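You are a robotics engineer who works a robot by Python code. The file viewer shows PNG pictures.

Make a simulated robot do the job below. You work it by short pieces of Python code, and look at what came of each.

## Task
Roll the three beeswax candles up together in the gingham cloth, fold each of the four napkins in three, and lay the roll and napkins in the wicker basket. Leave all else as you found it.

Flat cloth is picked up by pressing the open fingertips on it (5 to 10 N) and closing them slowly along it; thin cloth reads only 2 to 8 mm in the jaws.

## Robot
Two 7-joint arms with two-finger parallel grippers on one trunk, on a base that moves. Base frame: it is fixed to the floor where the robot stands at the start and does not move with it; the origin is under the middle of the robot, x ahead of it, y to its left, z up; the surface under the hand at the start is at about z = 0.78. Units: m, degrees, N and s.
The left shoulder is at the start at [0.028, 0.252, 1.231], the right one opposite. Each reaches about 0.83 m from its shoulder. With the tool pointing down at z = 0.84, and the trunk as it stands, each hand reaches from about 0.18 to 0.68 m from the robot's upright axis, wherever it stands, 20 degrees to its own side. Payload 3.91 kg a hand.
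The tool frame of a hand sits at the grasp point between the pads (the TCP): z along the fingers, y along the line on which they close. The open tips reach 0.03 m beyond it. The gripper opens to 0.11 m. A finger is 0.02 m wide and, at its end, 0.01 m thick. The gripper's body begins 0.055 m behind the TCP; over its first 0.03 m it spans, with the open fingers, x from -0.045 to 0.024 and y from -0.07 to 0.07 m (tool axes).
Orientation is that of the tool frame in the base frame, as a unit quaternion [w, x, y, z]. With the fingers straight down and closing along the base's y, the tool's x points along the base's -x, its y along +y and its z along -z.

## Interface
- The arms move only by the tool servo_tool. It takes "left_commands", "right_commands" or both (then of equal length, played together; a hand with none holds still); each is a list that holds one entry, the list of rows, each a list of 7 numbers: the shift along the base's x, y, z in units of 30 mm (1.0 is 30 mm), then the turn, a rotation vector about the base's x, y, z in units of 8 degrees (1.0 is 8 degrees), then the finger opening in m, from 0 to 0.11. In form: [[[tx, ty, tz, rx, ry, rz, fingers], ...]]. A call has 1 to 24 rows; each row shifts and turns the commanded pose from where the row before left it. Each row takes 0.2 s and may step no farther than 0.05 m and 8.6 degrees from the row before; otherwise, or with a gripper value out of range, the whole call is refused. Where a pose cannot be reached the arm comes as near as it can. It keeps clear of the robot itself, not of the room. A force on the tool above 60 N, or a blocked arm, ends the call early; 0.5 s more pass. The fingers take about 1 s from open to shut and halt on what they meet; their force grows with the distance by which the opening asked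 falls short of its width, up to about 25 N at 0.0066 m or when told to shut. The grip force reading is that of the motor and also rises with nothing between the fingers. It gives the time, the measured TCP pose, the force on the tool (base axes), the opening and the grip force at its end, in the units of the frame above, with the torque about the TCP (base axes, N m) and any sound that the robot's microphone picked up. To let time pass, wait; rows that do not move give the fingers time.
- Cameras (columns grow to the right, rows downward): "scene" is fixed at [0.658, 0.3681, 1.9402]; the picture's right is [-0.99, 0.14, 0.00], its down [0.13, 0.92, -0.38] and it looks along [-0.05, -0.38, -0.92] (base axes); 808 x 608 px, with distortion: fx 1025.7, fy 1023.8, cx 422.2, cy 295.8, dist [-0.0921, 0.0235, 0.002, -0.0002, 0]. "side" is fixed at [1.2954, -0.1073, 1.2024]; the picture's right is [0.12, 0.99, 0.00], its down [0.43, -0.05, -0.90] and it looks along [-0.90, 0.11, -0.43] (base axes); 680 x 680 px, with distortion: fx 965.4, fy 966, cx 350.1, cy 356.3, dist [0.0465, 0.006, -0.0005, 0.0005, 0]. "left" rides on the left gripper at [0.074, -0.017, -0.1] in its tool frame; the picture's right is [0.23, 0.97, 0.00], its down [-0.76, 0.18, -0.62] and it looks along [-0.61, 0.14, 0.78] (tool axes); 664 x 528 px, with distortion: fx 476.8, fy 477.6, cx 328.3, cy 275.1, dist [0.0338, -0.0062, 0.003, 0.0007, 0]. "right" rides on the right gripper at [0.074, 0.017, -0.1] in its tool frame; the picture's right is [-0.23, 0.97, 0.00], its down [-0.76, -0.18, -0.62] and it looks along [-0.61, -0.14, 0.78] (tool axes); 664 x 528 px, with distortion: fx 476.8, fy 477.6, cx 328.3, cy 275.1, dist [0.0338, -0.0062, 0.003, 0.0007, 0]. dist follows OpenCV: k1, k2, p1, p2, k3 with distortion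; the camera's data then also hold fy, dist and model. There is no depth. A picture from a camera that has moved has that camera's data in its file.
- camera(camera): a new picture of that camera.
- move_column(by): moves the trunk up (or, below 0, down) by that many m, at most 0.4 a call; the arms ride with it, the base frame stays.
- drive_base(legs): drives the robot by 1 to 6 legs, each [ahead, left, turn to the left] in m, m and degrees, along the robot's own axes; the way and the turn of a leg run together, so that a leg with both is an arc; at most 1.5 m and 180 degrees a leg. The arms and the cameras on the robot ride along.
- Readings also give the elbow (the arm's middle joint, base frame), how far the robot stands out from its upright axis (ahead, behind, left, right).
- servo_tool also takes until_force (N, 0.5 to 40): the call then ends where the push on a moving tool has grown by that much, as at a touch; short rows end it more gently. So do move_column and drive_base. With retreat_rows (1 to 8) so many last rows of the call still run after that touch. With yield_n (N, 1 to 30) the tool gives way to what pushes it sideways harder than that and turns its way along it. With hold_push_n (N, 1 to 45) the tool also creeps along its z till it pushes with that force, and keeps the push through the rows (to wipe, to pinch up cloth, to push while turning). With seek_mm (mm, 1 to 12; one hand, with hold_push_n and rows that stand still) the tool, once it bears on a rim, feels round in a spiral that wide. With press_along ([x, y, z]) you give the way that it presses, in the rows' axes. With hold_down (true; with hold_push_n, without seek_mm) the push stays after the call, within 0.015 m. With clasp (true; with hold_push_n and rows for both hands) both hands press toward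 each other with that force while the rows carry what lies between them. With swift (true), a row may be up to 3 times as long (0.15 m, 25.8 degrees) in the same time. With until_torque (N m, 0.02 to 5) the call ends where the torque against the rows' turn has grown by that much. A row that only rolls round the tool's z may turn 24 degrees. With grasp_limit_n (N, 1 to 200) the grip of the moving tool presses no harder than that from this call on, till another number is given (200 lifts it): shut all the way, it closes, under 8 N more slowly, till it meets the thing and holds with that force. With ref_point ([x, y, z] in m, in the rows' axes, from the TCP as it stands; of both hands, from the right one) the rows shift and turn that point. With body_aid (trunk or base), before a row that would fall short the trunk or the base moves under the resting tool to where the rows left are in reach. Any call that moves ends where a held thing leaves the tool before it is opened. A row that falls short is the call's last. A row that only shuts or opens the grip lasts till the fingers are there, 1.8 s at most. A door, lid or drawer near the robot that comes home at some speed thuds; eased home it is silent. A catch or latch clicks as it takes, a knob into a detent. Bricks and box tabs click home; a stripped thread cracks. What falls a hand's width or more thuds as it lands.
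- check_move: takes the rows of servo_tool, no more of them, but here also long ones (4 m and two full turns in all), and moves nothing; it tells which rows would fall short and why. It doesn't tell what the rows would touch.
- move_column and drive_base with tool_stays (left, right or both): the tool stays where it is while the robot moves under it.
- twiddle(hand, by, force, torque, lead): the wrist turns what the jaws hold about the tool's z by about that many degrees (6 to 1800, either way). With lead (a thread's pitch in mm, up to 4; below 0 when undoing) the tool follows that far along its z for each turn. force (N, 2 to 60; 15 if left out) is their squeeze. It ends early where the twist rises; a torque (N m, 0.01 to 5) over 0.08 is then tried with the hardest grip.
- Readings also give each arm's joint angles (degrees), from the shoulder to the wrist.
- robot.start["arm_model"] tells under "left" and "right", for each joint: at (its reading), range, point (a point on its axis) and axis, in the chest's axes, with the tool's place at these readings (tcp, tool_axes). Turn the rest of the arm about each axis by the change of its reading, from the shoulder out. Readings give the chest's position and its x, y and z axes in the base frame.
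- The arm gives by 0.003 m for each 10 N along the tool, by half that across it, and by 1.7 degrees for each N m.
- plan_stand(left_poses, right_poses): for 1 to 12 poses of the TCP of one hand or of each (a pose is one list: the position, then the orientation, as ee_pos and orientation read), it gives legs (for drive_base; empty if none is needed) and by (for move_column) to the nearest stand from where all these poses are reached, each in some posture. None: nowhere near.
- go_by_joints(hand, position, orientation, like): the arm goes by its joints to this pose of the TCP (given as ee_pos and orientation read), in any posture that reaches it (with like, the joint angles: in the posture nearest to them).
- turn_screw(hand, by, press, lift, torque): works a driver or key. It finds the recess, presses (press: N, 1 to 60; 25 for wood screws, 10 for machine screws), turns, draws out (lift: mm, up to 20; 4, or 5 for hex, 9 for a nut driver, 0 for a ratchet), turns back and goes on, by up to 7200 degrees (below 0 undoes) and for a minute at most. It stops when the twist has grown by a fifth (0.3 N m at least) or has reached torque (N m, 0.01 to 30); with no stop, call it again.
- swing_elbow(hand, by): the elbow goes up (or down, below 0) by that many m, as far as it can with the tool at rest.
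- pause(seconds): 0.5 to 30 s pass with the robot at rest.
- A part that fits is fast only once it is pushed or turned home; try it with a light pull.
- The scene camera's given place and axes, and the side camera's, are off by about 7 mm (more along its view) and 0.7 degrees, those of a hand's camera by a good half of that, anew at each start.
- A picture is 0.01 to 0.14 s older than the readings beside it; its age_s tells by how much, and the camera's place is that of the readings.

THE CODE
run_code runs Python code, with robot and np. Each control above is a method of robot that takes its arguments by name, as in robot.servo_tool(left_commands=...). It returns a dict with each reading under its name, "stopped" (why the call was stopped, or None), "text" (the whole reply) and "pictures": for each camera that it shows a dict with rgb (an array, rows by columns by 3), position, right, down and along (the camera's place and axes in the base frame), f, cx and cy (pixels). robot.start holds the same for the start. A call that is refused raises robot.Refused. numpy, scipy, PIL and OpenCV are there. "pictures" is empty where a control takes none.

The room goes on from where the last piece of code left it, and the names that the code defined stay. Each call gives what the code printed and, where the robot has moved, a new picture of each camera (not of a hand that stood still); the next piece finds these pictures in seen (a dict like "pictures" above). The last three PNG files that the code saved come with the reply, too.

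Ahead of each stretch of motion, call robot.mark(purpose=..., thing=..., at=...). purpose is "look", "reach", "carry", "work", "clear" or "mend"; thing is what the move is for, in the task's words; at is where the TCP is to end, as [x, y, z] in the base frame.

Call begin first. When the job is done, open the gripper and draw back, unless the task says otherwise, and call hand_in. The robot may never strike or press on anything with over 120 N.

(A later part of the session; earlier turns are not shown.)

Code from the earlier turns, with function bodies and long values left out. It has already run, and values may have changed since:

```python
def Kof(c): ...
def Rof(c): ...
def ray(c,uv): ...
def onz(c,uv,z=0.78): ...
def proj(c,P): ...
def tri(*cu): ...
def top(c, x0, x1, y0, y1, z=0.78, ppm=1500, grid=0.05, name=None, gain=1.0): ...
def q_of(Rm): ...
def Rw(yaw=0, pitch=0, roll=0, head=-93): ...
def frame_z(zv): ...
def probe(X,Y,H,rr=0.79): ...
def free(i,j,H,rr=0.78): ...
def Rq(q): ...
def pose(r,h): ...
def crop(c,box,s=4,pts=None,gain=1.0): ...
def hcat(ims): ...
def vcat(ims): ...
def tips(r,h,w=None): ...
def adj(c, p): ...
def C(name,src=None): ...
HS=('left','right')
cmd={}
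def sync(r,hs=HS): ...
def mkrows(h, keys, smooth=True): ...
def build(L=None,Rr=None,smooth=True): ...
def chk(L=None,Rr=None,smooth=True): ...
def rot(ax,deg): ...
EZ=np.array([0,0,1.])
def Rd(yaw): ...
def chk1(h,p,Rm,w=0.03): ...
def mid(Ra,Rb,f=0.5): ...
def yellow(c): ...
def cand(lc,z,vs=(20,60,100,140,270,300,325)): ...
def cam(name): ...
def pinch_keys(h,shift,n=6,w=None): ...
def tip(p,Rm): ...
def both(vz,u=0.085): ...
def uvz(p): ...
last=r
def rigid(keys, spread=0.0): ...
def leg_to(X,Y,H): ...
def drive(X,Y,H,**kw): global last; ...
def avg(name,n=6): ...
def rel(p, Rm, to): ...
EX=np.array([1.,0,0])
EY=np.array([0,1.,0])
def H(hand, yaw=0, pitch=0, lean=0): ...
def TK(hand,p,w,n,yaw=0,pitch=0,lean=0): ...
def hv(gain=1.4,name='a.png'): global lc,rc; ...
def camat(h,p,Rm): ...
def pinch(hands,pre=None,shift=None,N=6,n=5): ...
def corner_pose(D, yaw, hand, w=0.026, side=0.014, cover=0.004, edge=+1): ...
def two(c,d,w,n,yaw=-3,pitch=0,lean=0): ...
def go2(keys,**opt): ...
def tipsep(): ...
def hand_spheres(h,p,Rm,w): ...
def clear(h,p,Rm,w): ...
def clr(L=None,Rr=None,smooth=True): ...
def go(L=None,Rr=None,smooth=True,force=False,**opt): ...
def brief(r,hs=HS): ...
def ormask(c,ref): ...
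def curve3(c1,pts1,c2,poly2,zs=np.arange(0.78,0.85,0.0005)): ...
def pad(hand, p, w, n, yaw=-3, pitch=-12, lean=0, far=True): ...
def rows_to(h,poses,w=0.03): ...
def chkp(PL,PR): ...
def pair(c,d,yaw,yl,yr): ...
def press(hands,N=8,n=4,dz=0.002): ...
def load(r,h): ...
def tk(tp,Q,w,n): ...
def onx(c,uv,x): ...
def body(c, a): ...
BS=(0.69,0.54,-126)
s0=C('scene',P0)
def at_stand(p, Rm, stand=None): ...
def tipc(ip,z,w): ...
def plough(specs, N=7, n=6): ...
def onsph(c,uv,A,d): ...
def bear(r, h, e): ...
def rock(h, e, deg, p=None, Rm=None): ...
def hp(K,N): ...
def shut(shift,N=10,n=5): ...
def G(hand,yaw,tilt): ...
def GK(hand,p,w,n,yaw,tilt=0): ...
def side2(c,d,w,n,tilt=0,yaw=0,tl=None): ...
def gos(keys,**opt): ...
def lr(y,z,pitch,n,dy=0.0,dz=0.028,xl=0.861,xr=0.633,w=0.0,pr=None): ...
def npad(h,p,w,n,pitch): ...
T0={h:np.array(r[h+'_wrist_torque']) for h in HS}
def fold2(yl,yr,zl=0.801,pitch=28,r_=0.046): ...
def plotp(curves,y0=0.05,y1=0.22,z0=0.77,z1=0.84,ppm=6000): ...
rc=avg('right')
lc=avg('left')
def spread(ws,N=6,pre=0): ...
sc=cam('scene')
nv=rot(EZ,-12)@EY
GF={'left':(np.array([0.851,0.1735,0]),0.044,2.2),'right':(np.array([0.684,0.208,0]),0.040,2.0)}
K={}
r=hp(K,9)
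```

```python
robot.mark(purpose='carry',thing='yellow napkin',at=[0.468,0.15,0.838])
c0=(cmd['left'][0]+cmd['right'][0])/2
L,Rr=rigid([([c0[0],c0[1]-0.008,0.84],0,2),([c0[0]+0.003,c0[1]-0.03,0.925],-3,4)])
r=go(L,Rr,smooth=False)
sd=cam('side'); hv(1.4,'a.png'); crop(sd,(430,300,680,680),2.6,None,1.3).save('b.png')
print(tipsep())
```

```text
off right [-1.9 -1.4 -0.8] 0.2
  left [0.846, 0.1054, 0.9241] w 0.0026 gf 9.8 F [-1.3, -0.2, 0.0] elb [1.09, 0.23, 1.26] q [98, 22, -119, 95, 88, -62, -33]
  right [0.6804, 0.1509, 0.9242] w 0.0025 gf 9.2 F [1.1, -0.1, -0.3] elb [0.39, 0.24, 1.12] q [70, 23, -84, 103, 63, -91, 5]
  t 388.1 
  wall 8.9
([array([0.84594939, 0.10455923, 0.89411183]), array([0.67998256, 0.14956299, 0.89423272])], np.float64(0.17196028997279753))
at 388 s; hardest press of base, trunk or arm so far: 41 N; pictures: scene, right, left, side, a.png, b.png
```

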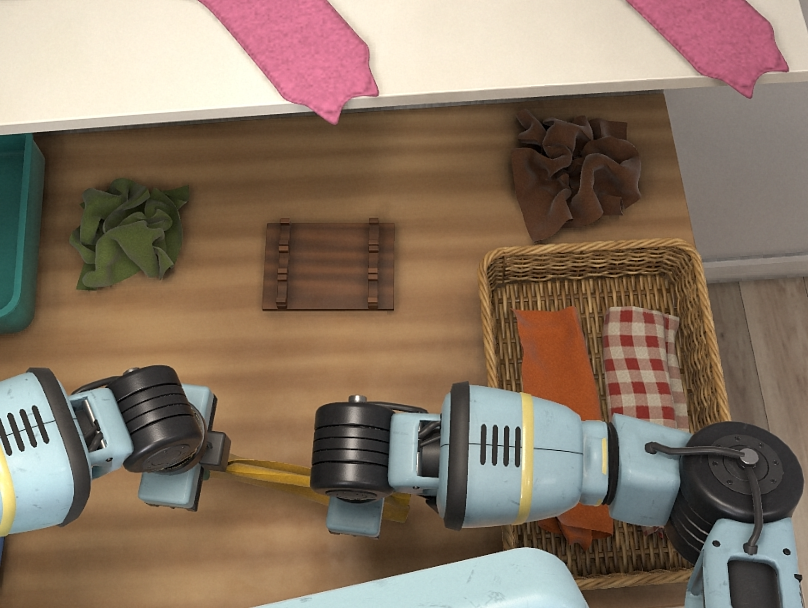

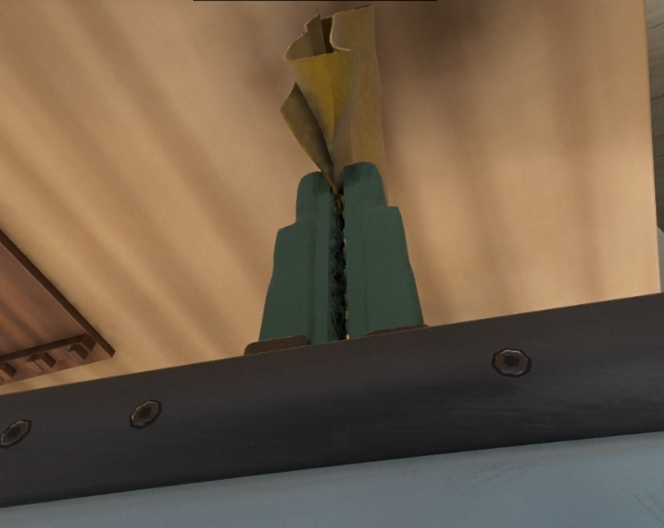

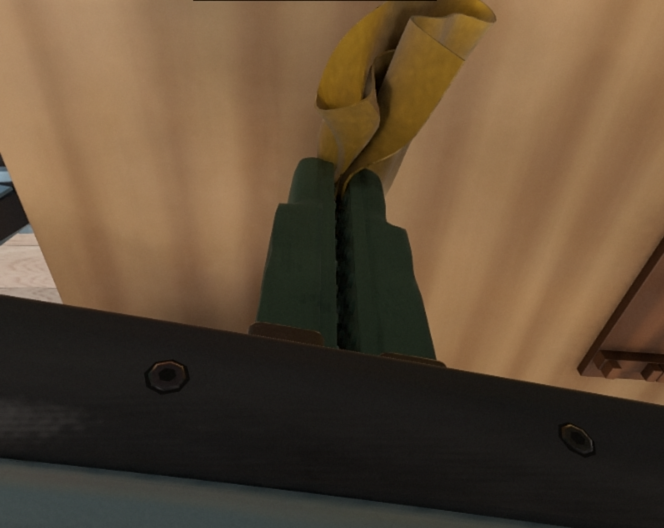

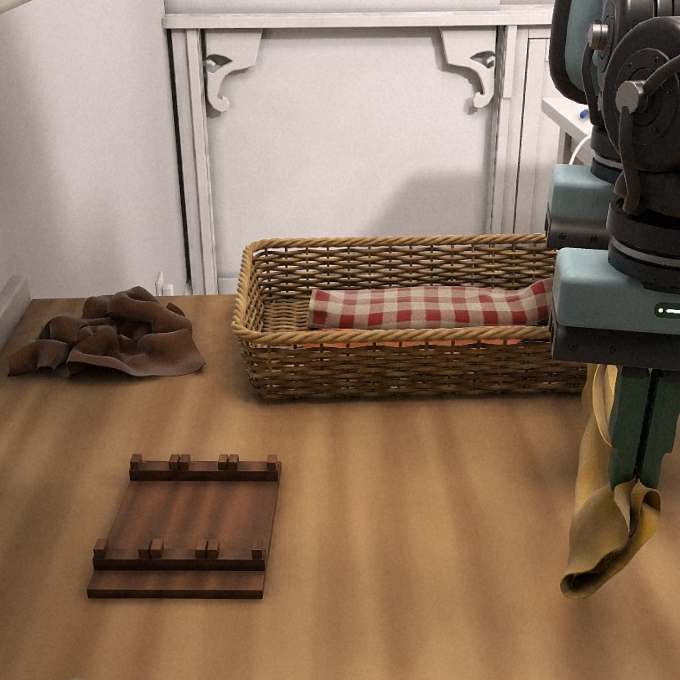

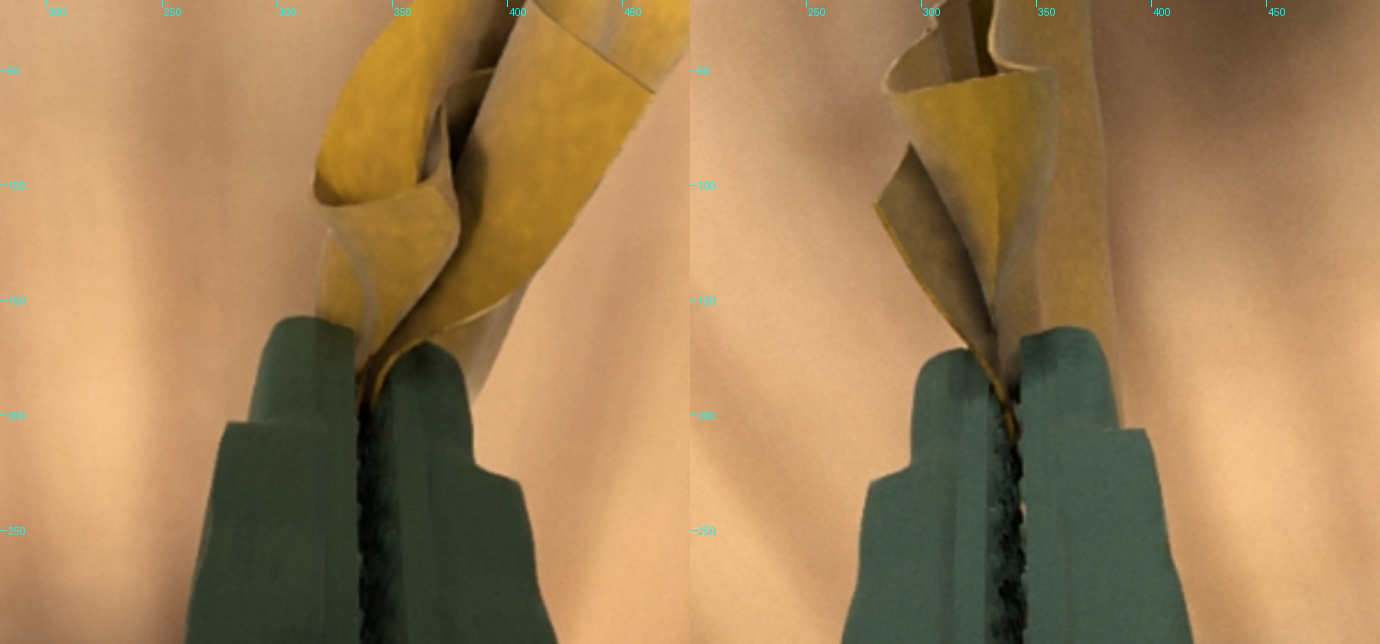

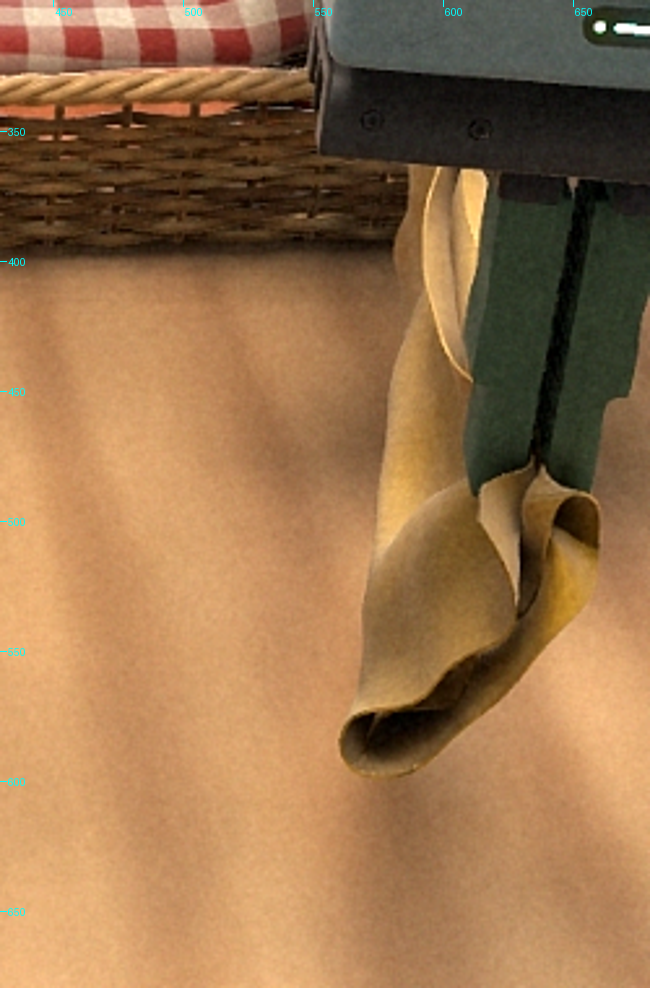

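```python
L,Rr=rigid([([0.775,0.095,0.982],-22,5)])
r=go(L,Rr,smooth=False)
r=drive(*BS)
t,d=tipsep(); a0=np.degrees(np.arctan2(*(t[0]-t[1])[[1,0]])); print(t,d,a0)
for h in HS: cmd[h][2]=0.0
da=-94-a0
L,Rr=rigid([([0.430,0.090,0.958],da*.85,4),([0.418,0.081,0.910],da,3),([0.420,0.081,0.882],da,2),([0.438,0.080,0.868],da,2),([0.454,0.079,0.851],da,2),([0.461,0.078,0.836],da,2)])
chk(L,Rr,False); print(clr(L,Rr,False))
```

```text
off right [-1.8 -1.2 -0.8] 0.2
  left [0.8423, 0.0422, 0.9814] w 0.0027 gf 9.9 F [-1.0, -0.3, -0.2] elb [1.08, 0.22, 1.28] q [102, 19, -113, 82, 97, -68, -68]
  right [0.7065, 0.1459, 0.9812] w 0.0025 gf 9.2 F [0.7, 0.2, 0.0] elb [0.41, 0.23, 1.14] q [74, 18, -79, 101, 67, -99, 28]
  t 389.6 
  wall 5.0
  left [0.4638, 0.089, 0.9809] w 0.0027 gf 10.0 F [-1.1, 0.2, -0.1] elb [0.76, 0.08, 1.28] q [102, 19, -113, 82, 97, -68, -67]
  right [0.424, 0.255, 0.9807] w 0.0025 gf 8.7 F [0.5, -0.6, -0.1] elb [0.25, 0.5, 1.14] q [74, 18, -79, 101, 67, -99, 28]
  t 392.2 
  base [0.6921, 0.5445, -127.9] wall 8.9
[array([0.46302598, 0.08869154, 0.95091157]), array([0.42269944, 0.25479874, 0.95072888])] 0.17093233855714288 -76.35406867351891
check: every row is in reach
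{'left': [0.029, 0.05, 0.108], 'right': [0.027, 0.215, 0.107]}
at 392 s; hardest press of base, trunk or arm so far: 41 N; pictures: scene, right, left, side
```

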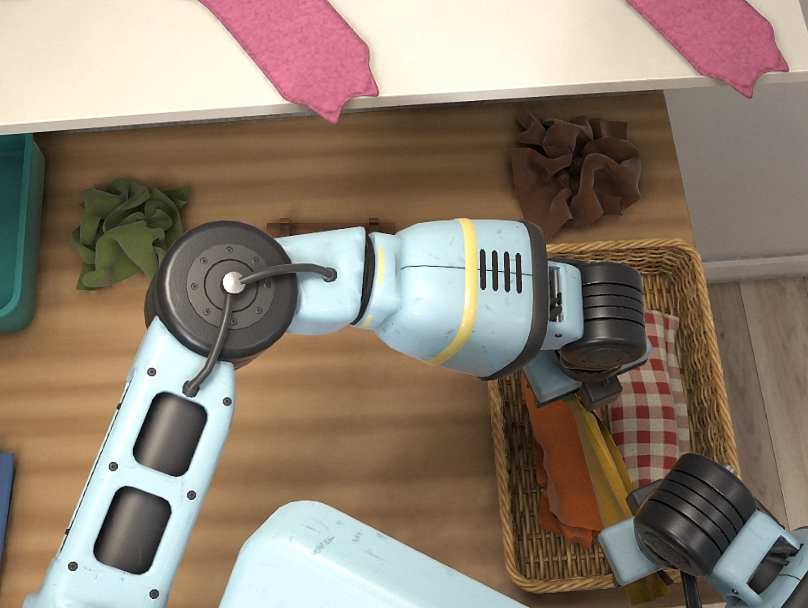

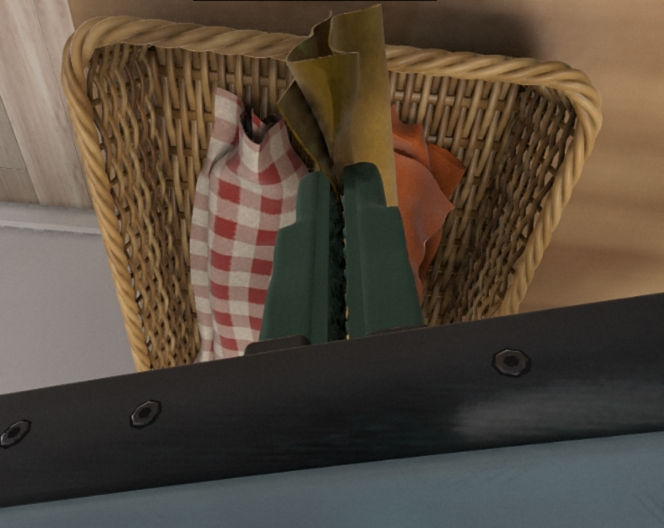

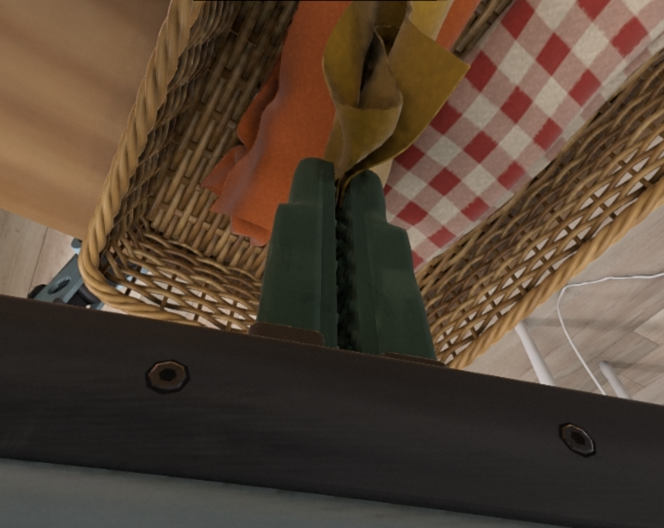

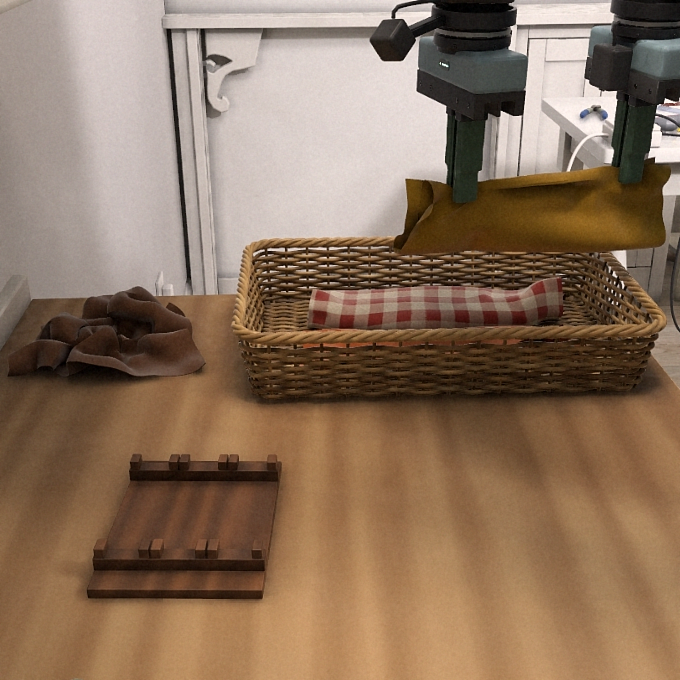

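```python
r=go(L,Rr,smooth=False)
sd=cam('side'); lc=cam('left'); rc=cam('right')
hcat([crop(lc,(100,0,600,330),1.6,None,1.5),crop(rc,(80,0,580,330),1.6,None,1.5)]).save('a.png')
```

```text
off left [0.1 0.3 2.7] 0.4
  off right [-0.3 -0.6  2. ] 0.3
  left [0.4549, -0.0068, 0.8388] w 0.0027 gf 10.0 F [-0.8, 0.0, 0.1] elb [0.71, 0.12, 1.16] q [81, 8, -111, 38, 99, -62, -115]
  right [0.4669, 0.1625, 0.8379] w 0.0025 gf 8.1 F [0.5, -0.3, 0.3] elb [0.36, 0.44, 1.09] q [65, -4, -84, 61, 57, -82, 31]
  t 395.8 
  wall 17.2
at 396 s; hardest press of base, trunk or arm so far: 41 N; pictures: scene, right, left, side, a.png
```

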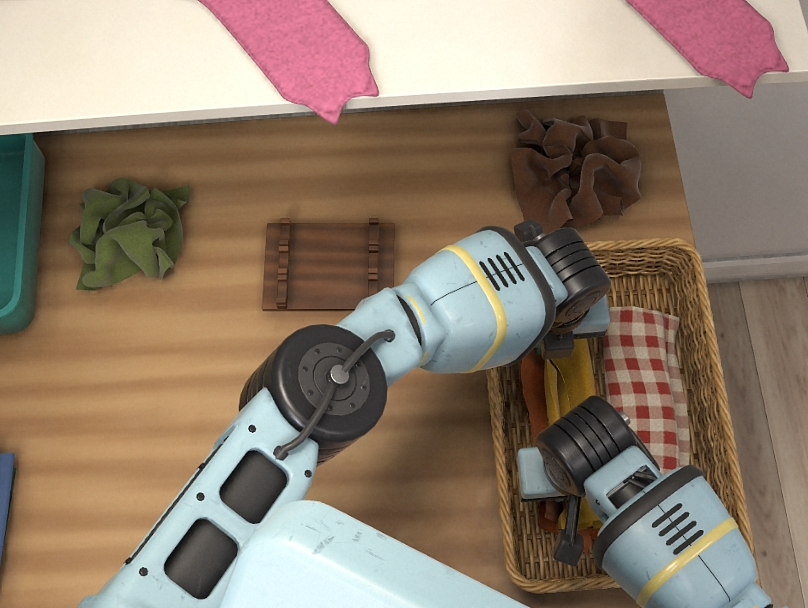

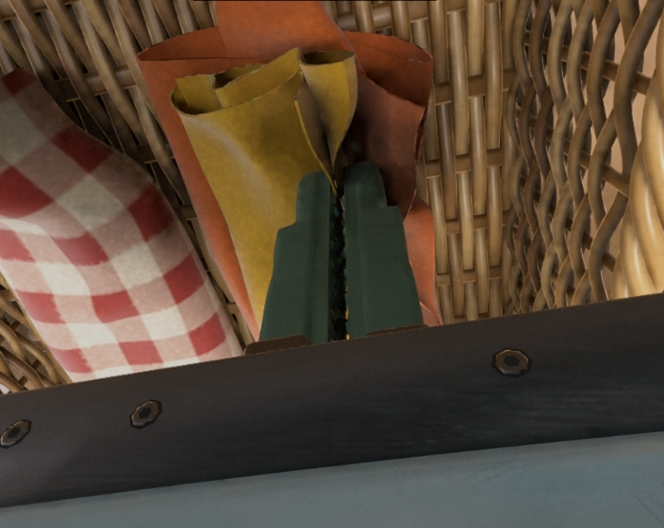

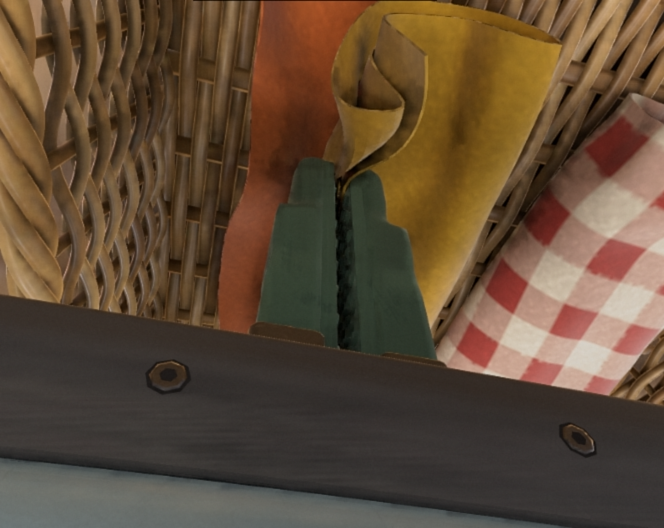

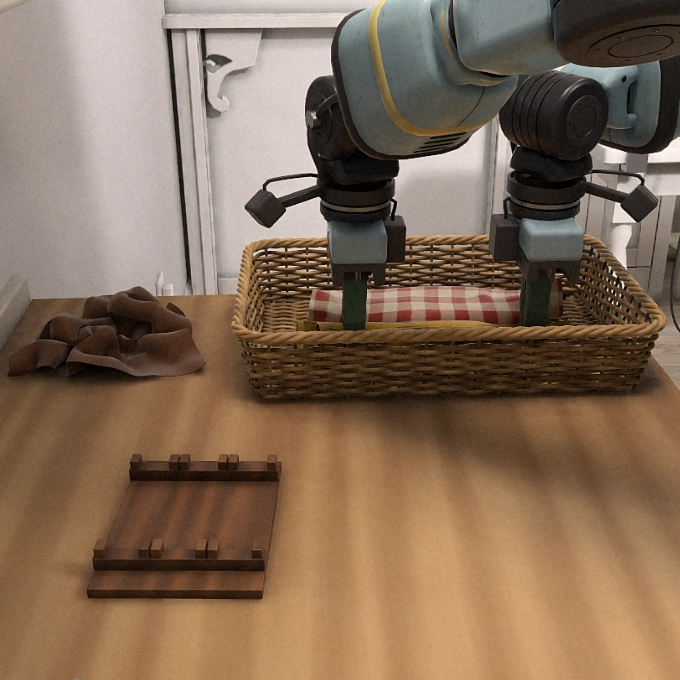

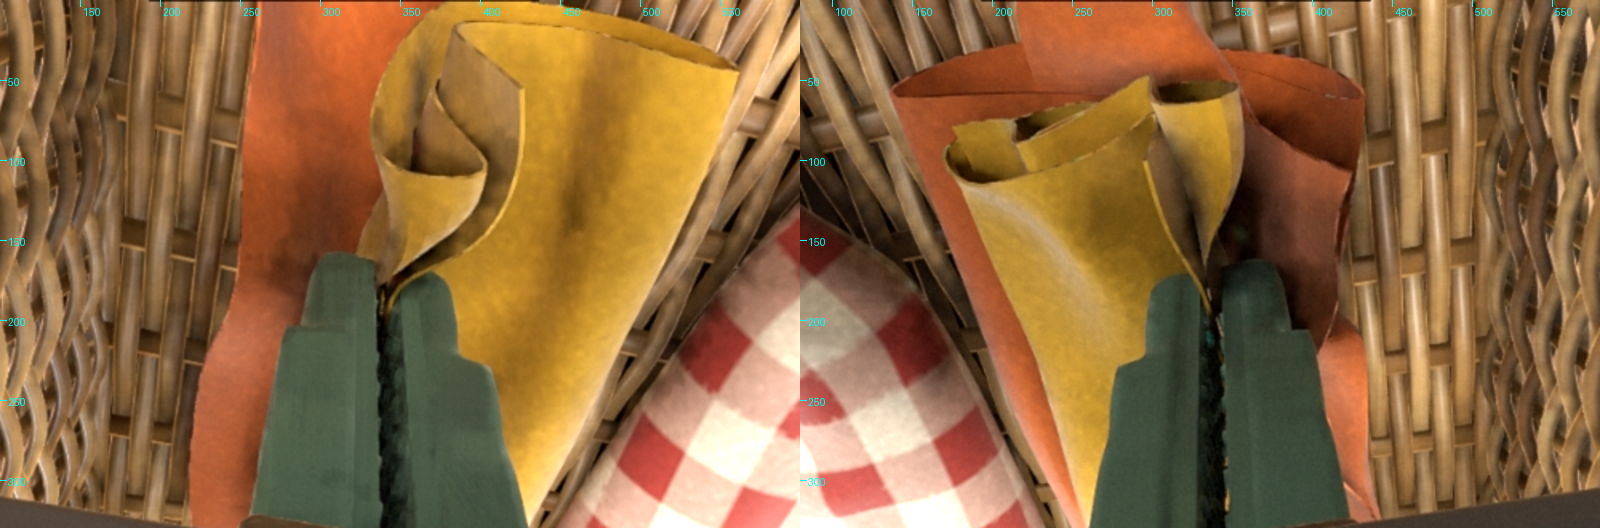

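```python
robot.mark(purpose='clear',thing='yellow napkin',at=[0.49,0.09,0.935])
e=rot(EZ,-4)@EX
def relkeys(h):
    p=cmd[h][0]
    return [(p+e*0.011,None,0.026,2),(p+e*0.022+0.003*EZ,None,0.022,2),(p+e*0.031+0.015*EZ,None,0.016,2),(p+e*0.033+0.045*EZ,None,0.016,2),(p+e*0.033+np.array([0,0.01,0.092]),None,0.02,3)]
print(clr(relkeys('left'),relkeys('right')))
r=go(relkeys('left'),relkeys('right'))
sd=cam('side'); lc=cam('left'); rc=cam('right')
```

```text
{'left': [0.003, 0.062, 0.108], 'right': [0.003, 0.221, 0.107]}
  off left [-0.   0.1  2.5] 0.4
  off right [-0.7 -0.   2.1] 0.4
  left [0.4877, 0.0007, 0.9306] w 0.0189 gf 0.1 F [-1.0, -0.2, 0.1] elb [0.77, 0.07, 1.23] q [94, 22, -112, 66, 98, -66, -102]
  right [0.4994, 0.1708, 0.93] w 0.0192 gf 0.1 F [0.6, -0.2, 0.0] elb [0.34, 0.43, 1.12] q [70, -3, -80, 75, 59, -95, 40]
  t 398.8 
  wall 9.3
at 399 s; hardest press of base, trunk or arm so far: 41 N; pictures: scene, right, left, side
```

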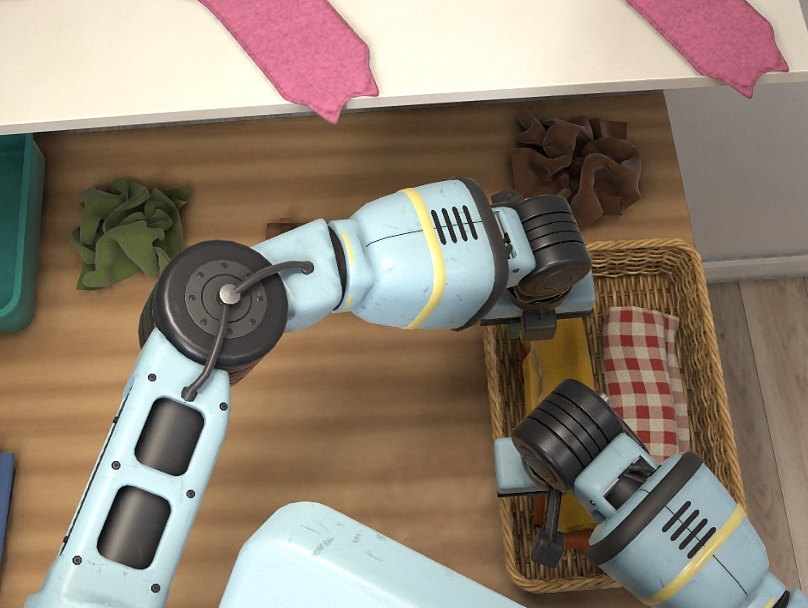

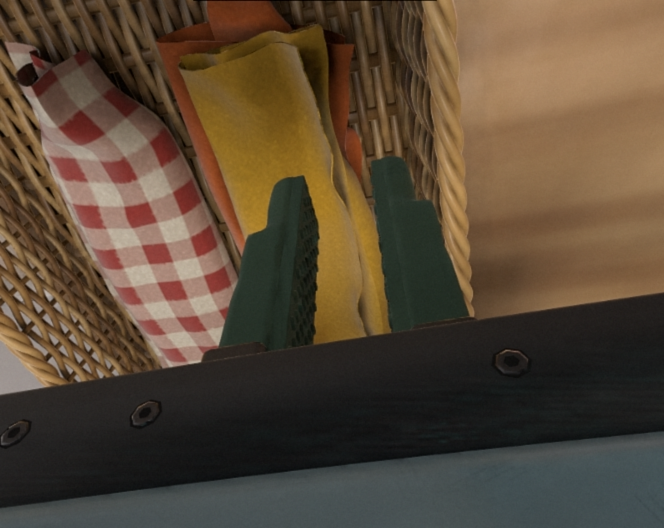

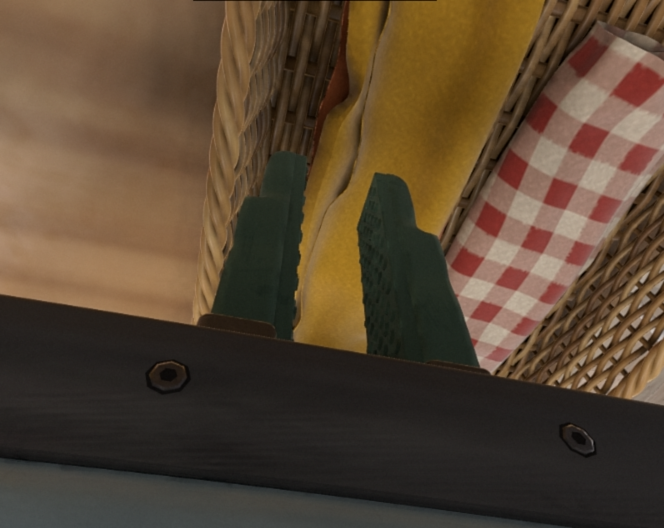

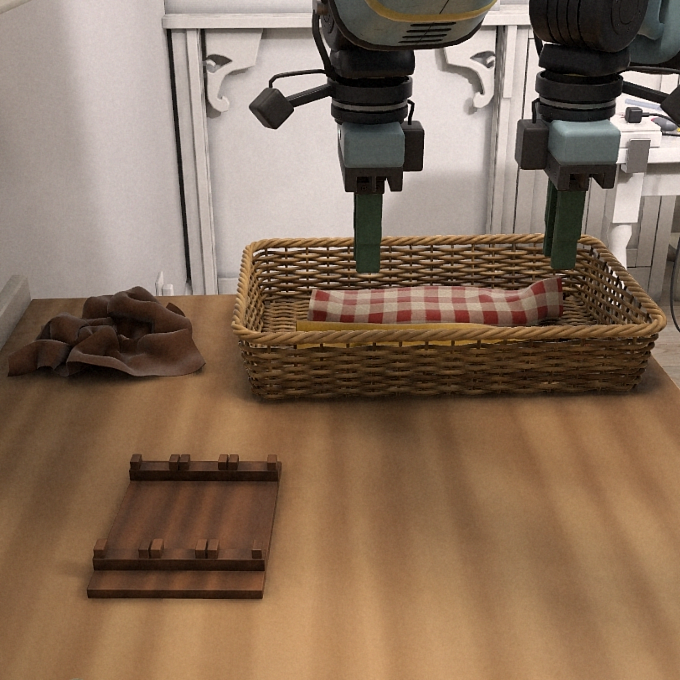

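```python
sc=avg('scene',8)
crop(sc,(55,165,205,305),7.5,None,2.0).save('a.png')
crop(sc,(500,100,655,250),7,None,2.6).save('b.png')
print(last['text'])
```

```text
time_s: 398.8
left_ee_pos: [0.4877, 0.0007, 0.9306]
left_orientation: [-0.014, -0.685, 0.729, 0.01]
left_contact_force: [-1.0, -0.2, 0.1]
left_wrist_torque: [0.03, -0.15, 0.02]
left_gripper_width: 0.0189
left_finger_force: 0.1
left_joint angles: [93.8, 21.7, -112.3, 65.9, 97.6, -65.8, -102.5]
left_elbow: [0.7709, 0.074, 1.234]
right_ee_pos: [0.4994, 0.1708, 0.93]
right_orientation: [-0.015, 0.731, 0.682, -0.015]
right_contact_force: [0.6, -0.2, 0.0]
right_wrist_torque: [0.03, 0.09, 0.0]
right_gripper_width: 0.0192
right_finger_force: 0.1
right_joint angles: [70.0, -2.7, -79.9, 75.2, 59.4, -94.8, 40.5]
right_elbow: [0.345, 0.433, 1.117]
left joints allow a turn about the tool's z of: [70.0, -280.0]
right joints allow a turn about the tool's z of: [150.0, -210.0]
trunk travel left (down, up): [-0.515, -0.001]
robot x, y, heading: [0.6921, 0.5446, -127.9]
stands out: [0.63, 0.28, 0.43, 0.31]
chest position: [0.7043, 0.5561, 1.2633]
chest axes: [[-0.6112, -0.783, -0.1152], [0.7883, -0.6153, 0.0], [-0.0709, -0.0908, 0.9933]]
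hardest press of base, trunk or arm so far: 41 N
stops so far: 2
at 399 s; hardest press of base, trunk or arm so far: 41 N; pictures: a.png, b.png
```

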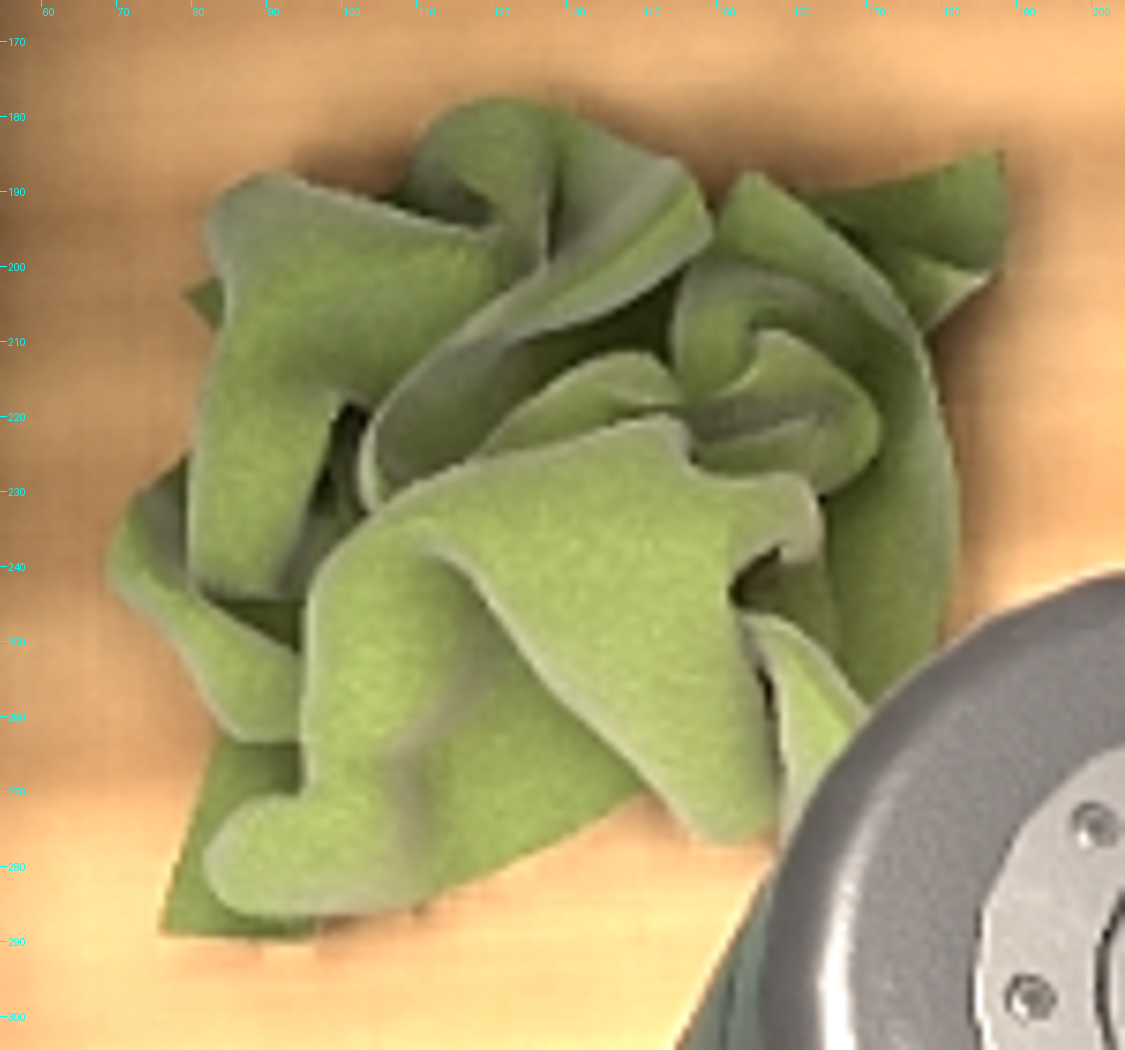

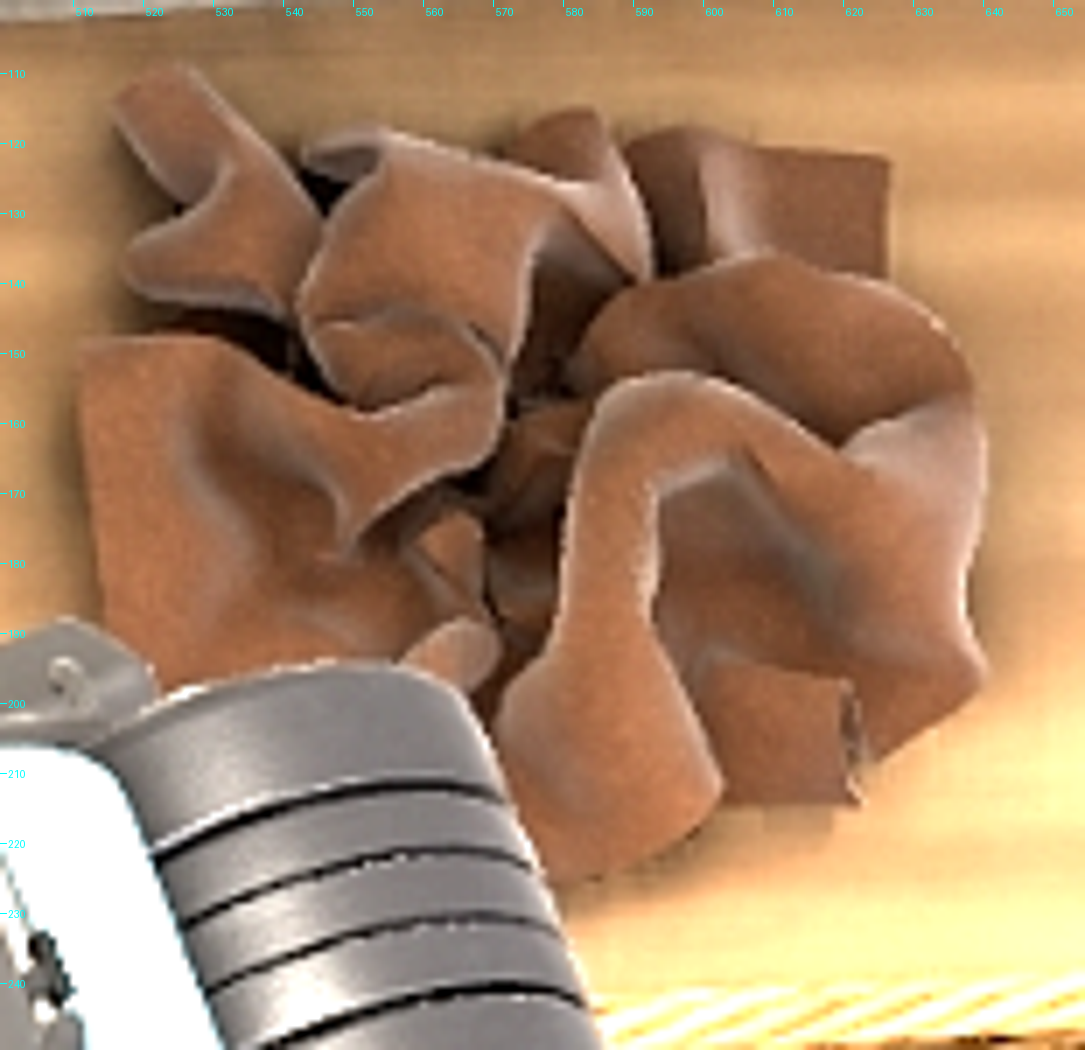

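```python
print(type(s0), s0.keys() if isinstance(s0,dict) else '')
crop(s0,(55,165,205,305),7.5,None,2.0).save('a.png')
crop(s0,(500,100,655,255),7,None,2.6).save('b.png')
print({k:v['rgb'].shape for k,v in robot.start['pictures'].items()})
```

```text
<class 'dict'> dict_keys(['position', 'right', 'down', 'along', 'f', 'cx', 'cy', 'fy', 'dist', 'model', 'age_s', 'rgb'])
{'scene': (608, 808, 3), 'right': (528, 664, 3), 'left': (528, 664, 3), 'side': (680, 680, 3)}
at 399 s; hardest press of base, trunk or arm so far: 41 N; pictures: a.png, b.png
```

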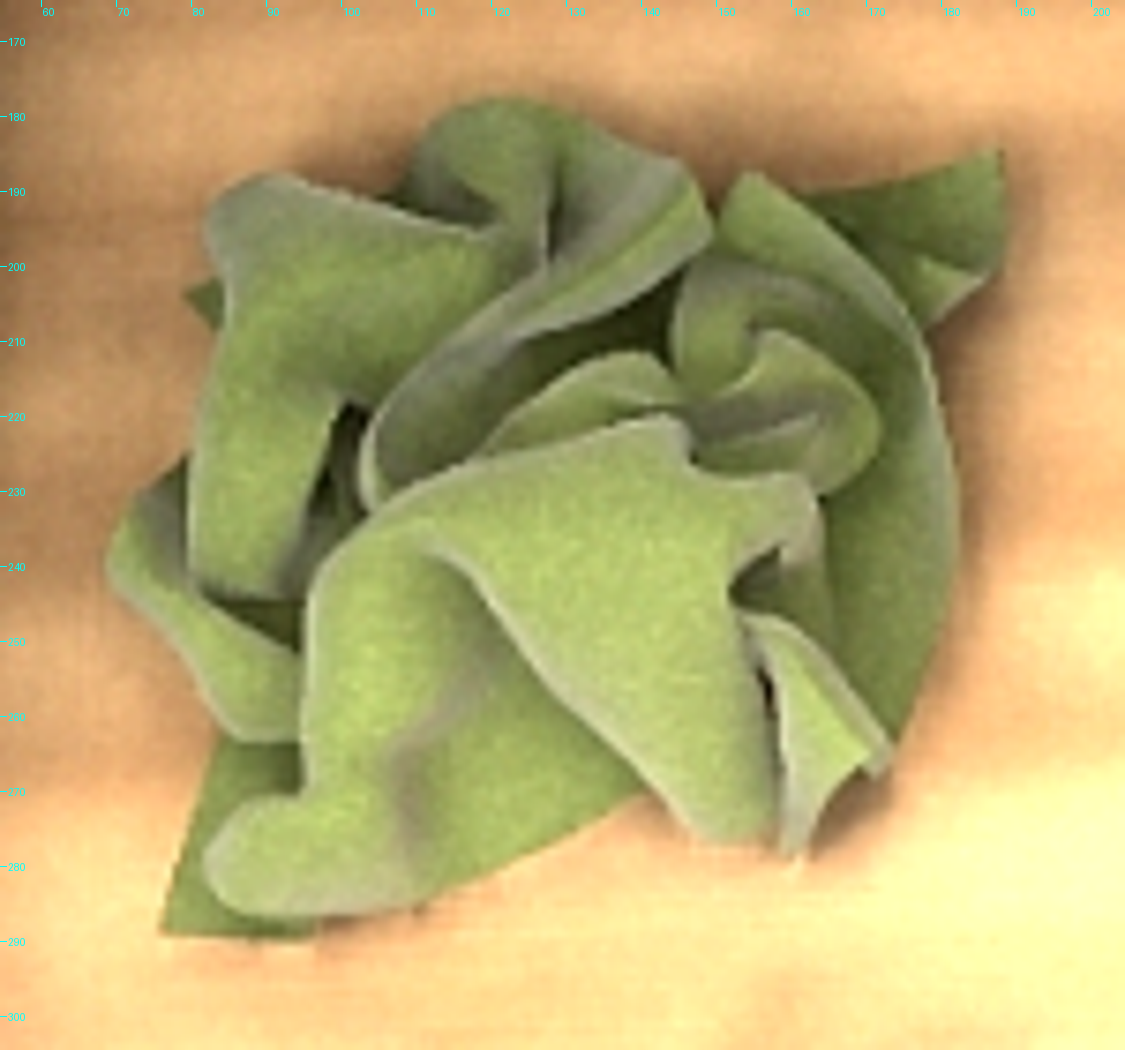

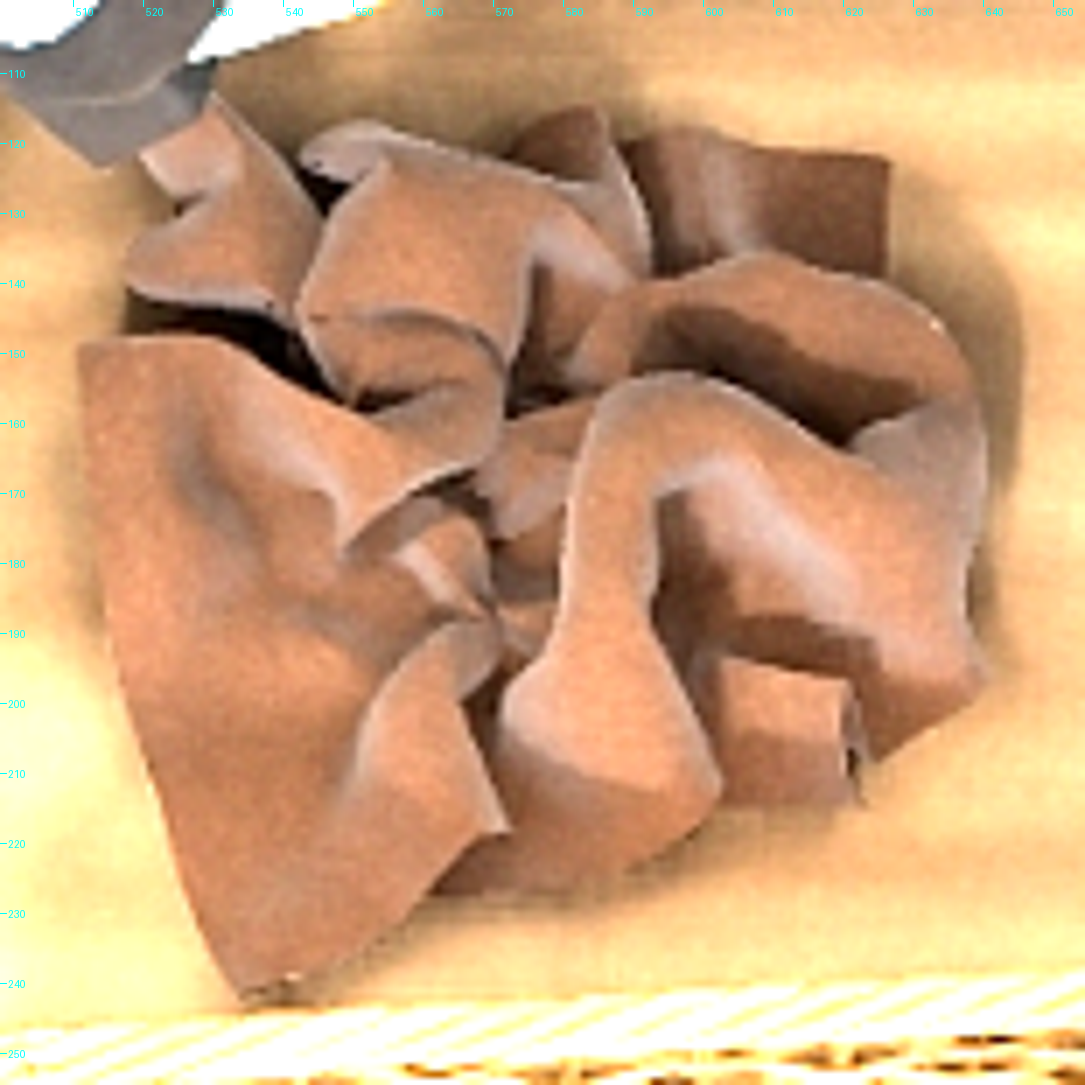

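```python
sync(last); cmd['left'][2]=cmd['right'][2]=0.02
pR,RR=at_stand([0.70,0.07,0.935],H('right',0))
L=[(np.array([0.62,0.01,0.93]),H('left',-36),0.025,7),(np.array([0.80,-0.04,0.925]),H('left',22),0.03,7),(np.array([0.905,-0.135,0.905]),H('left',85),0.034,8)]
Rr=[(pR,RR,0.034,9)]
chk(L,Rr); print(clr(L,Rr),pR)
```

```text
check: every row is in reach
{'left': [0.032, 0.02, 0.178], 'right': [0.044, 0.225, 0.202]} [0.38163242 0.19285736 0.935     ]
at 399 s; hardest press of base, trunk or arm so far: 41 N; pictures: scene, side
```

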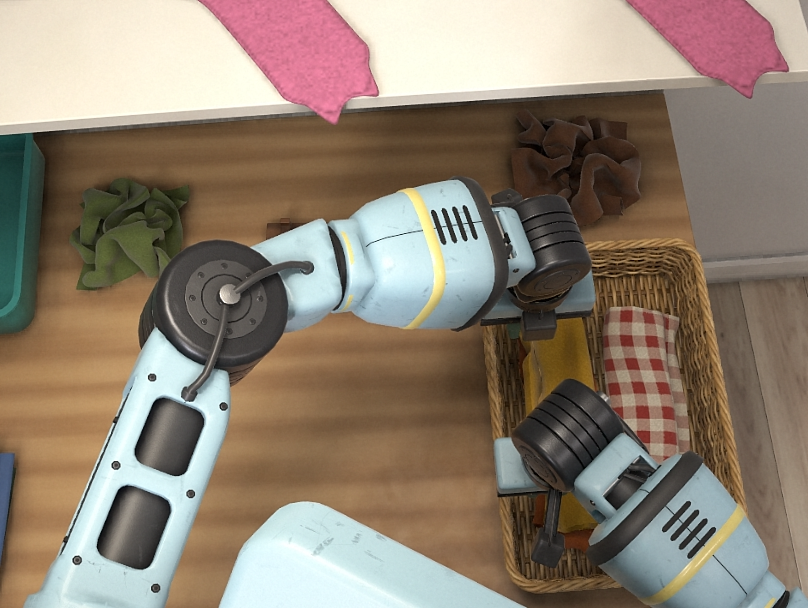

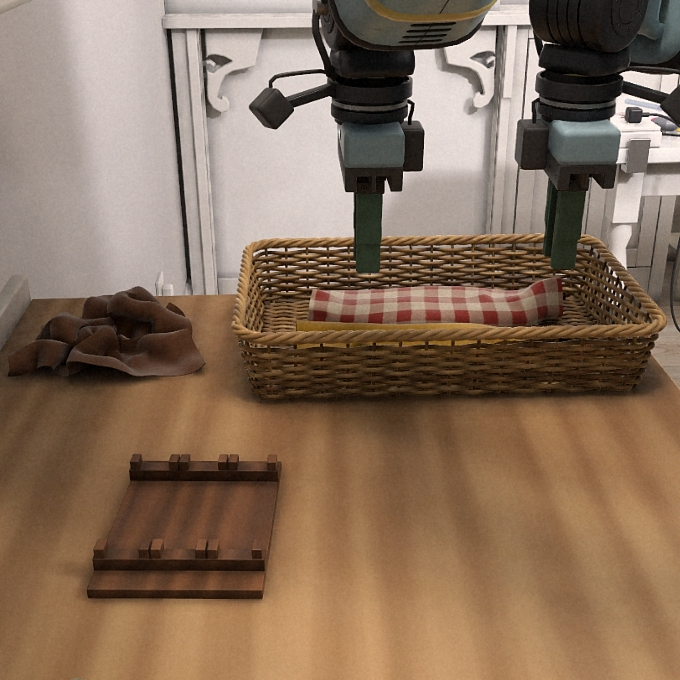

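```python
robot.mark(purpose='reach',thing='green napkin',at=[0.895,-0.18,0.82])
L=[(np.array([0.62,0.01,0.93]),H('left',-36),0.025,7),(np.array([0.80,-0.05,0.922]),H('left',22),0.03,7),(np.array([0.905,-0.178,0.895]),H('left',85),0.04,8)]
r=go(L,Rr)
lc=avg('left'); crop(lc,(0,0,664,360),2.2,None,2.0).save('a.png')
```

```text
left [0.904, -0.1784, 0.8951] w 0.0406 gf 0.0 F [-1.1, 0.3, -0.1] elb [1.01, 0.08, 1.23] q [92, 63, -120, 58, 109, -59, 23]
  right [0.3817, 0.1931, 0.936] w 0.0323 gf 0.0 F [0.5, -0.2, -0.1] elb [0.27, 0.48, 1.15] q [76, 13, -83, 80, 69, -88, -25]
  t 403.8 
  wall 3.2
at 404 s; hardest press of base, trunk or arm so far: 41 N; pictures: scene, right, left, side, a.png
```

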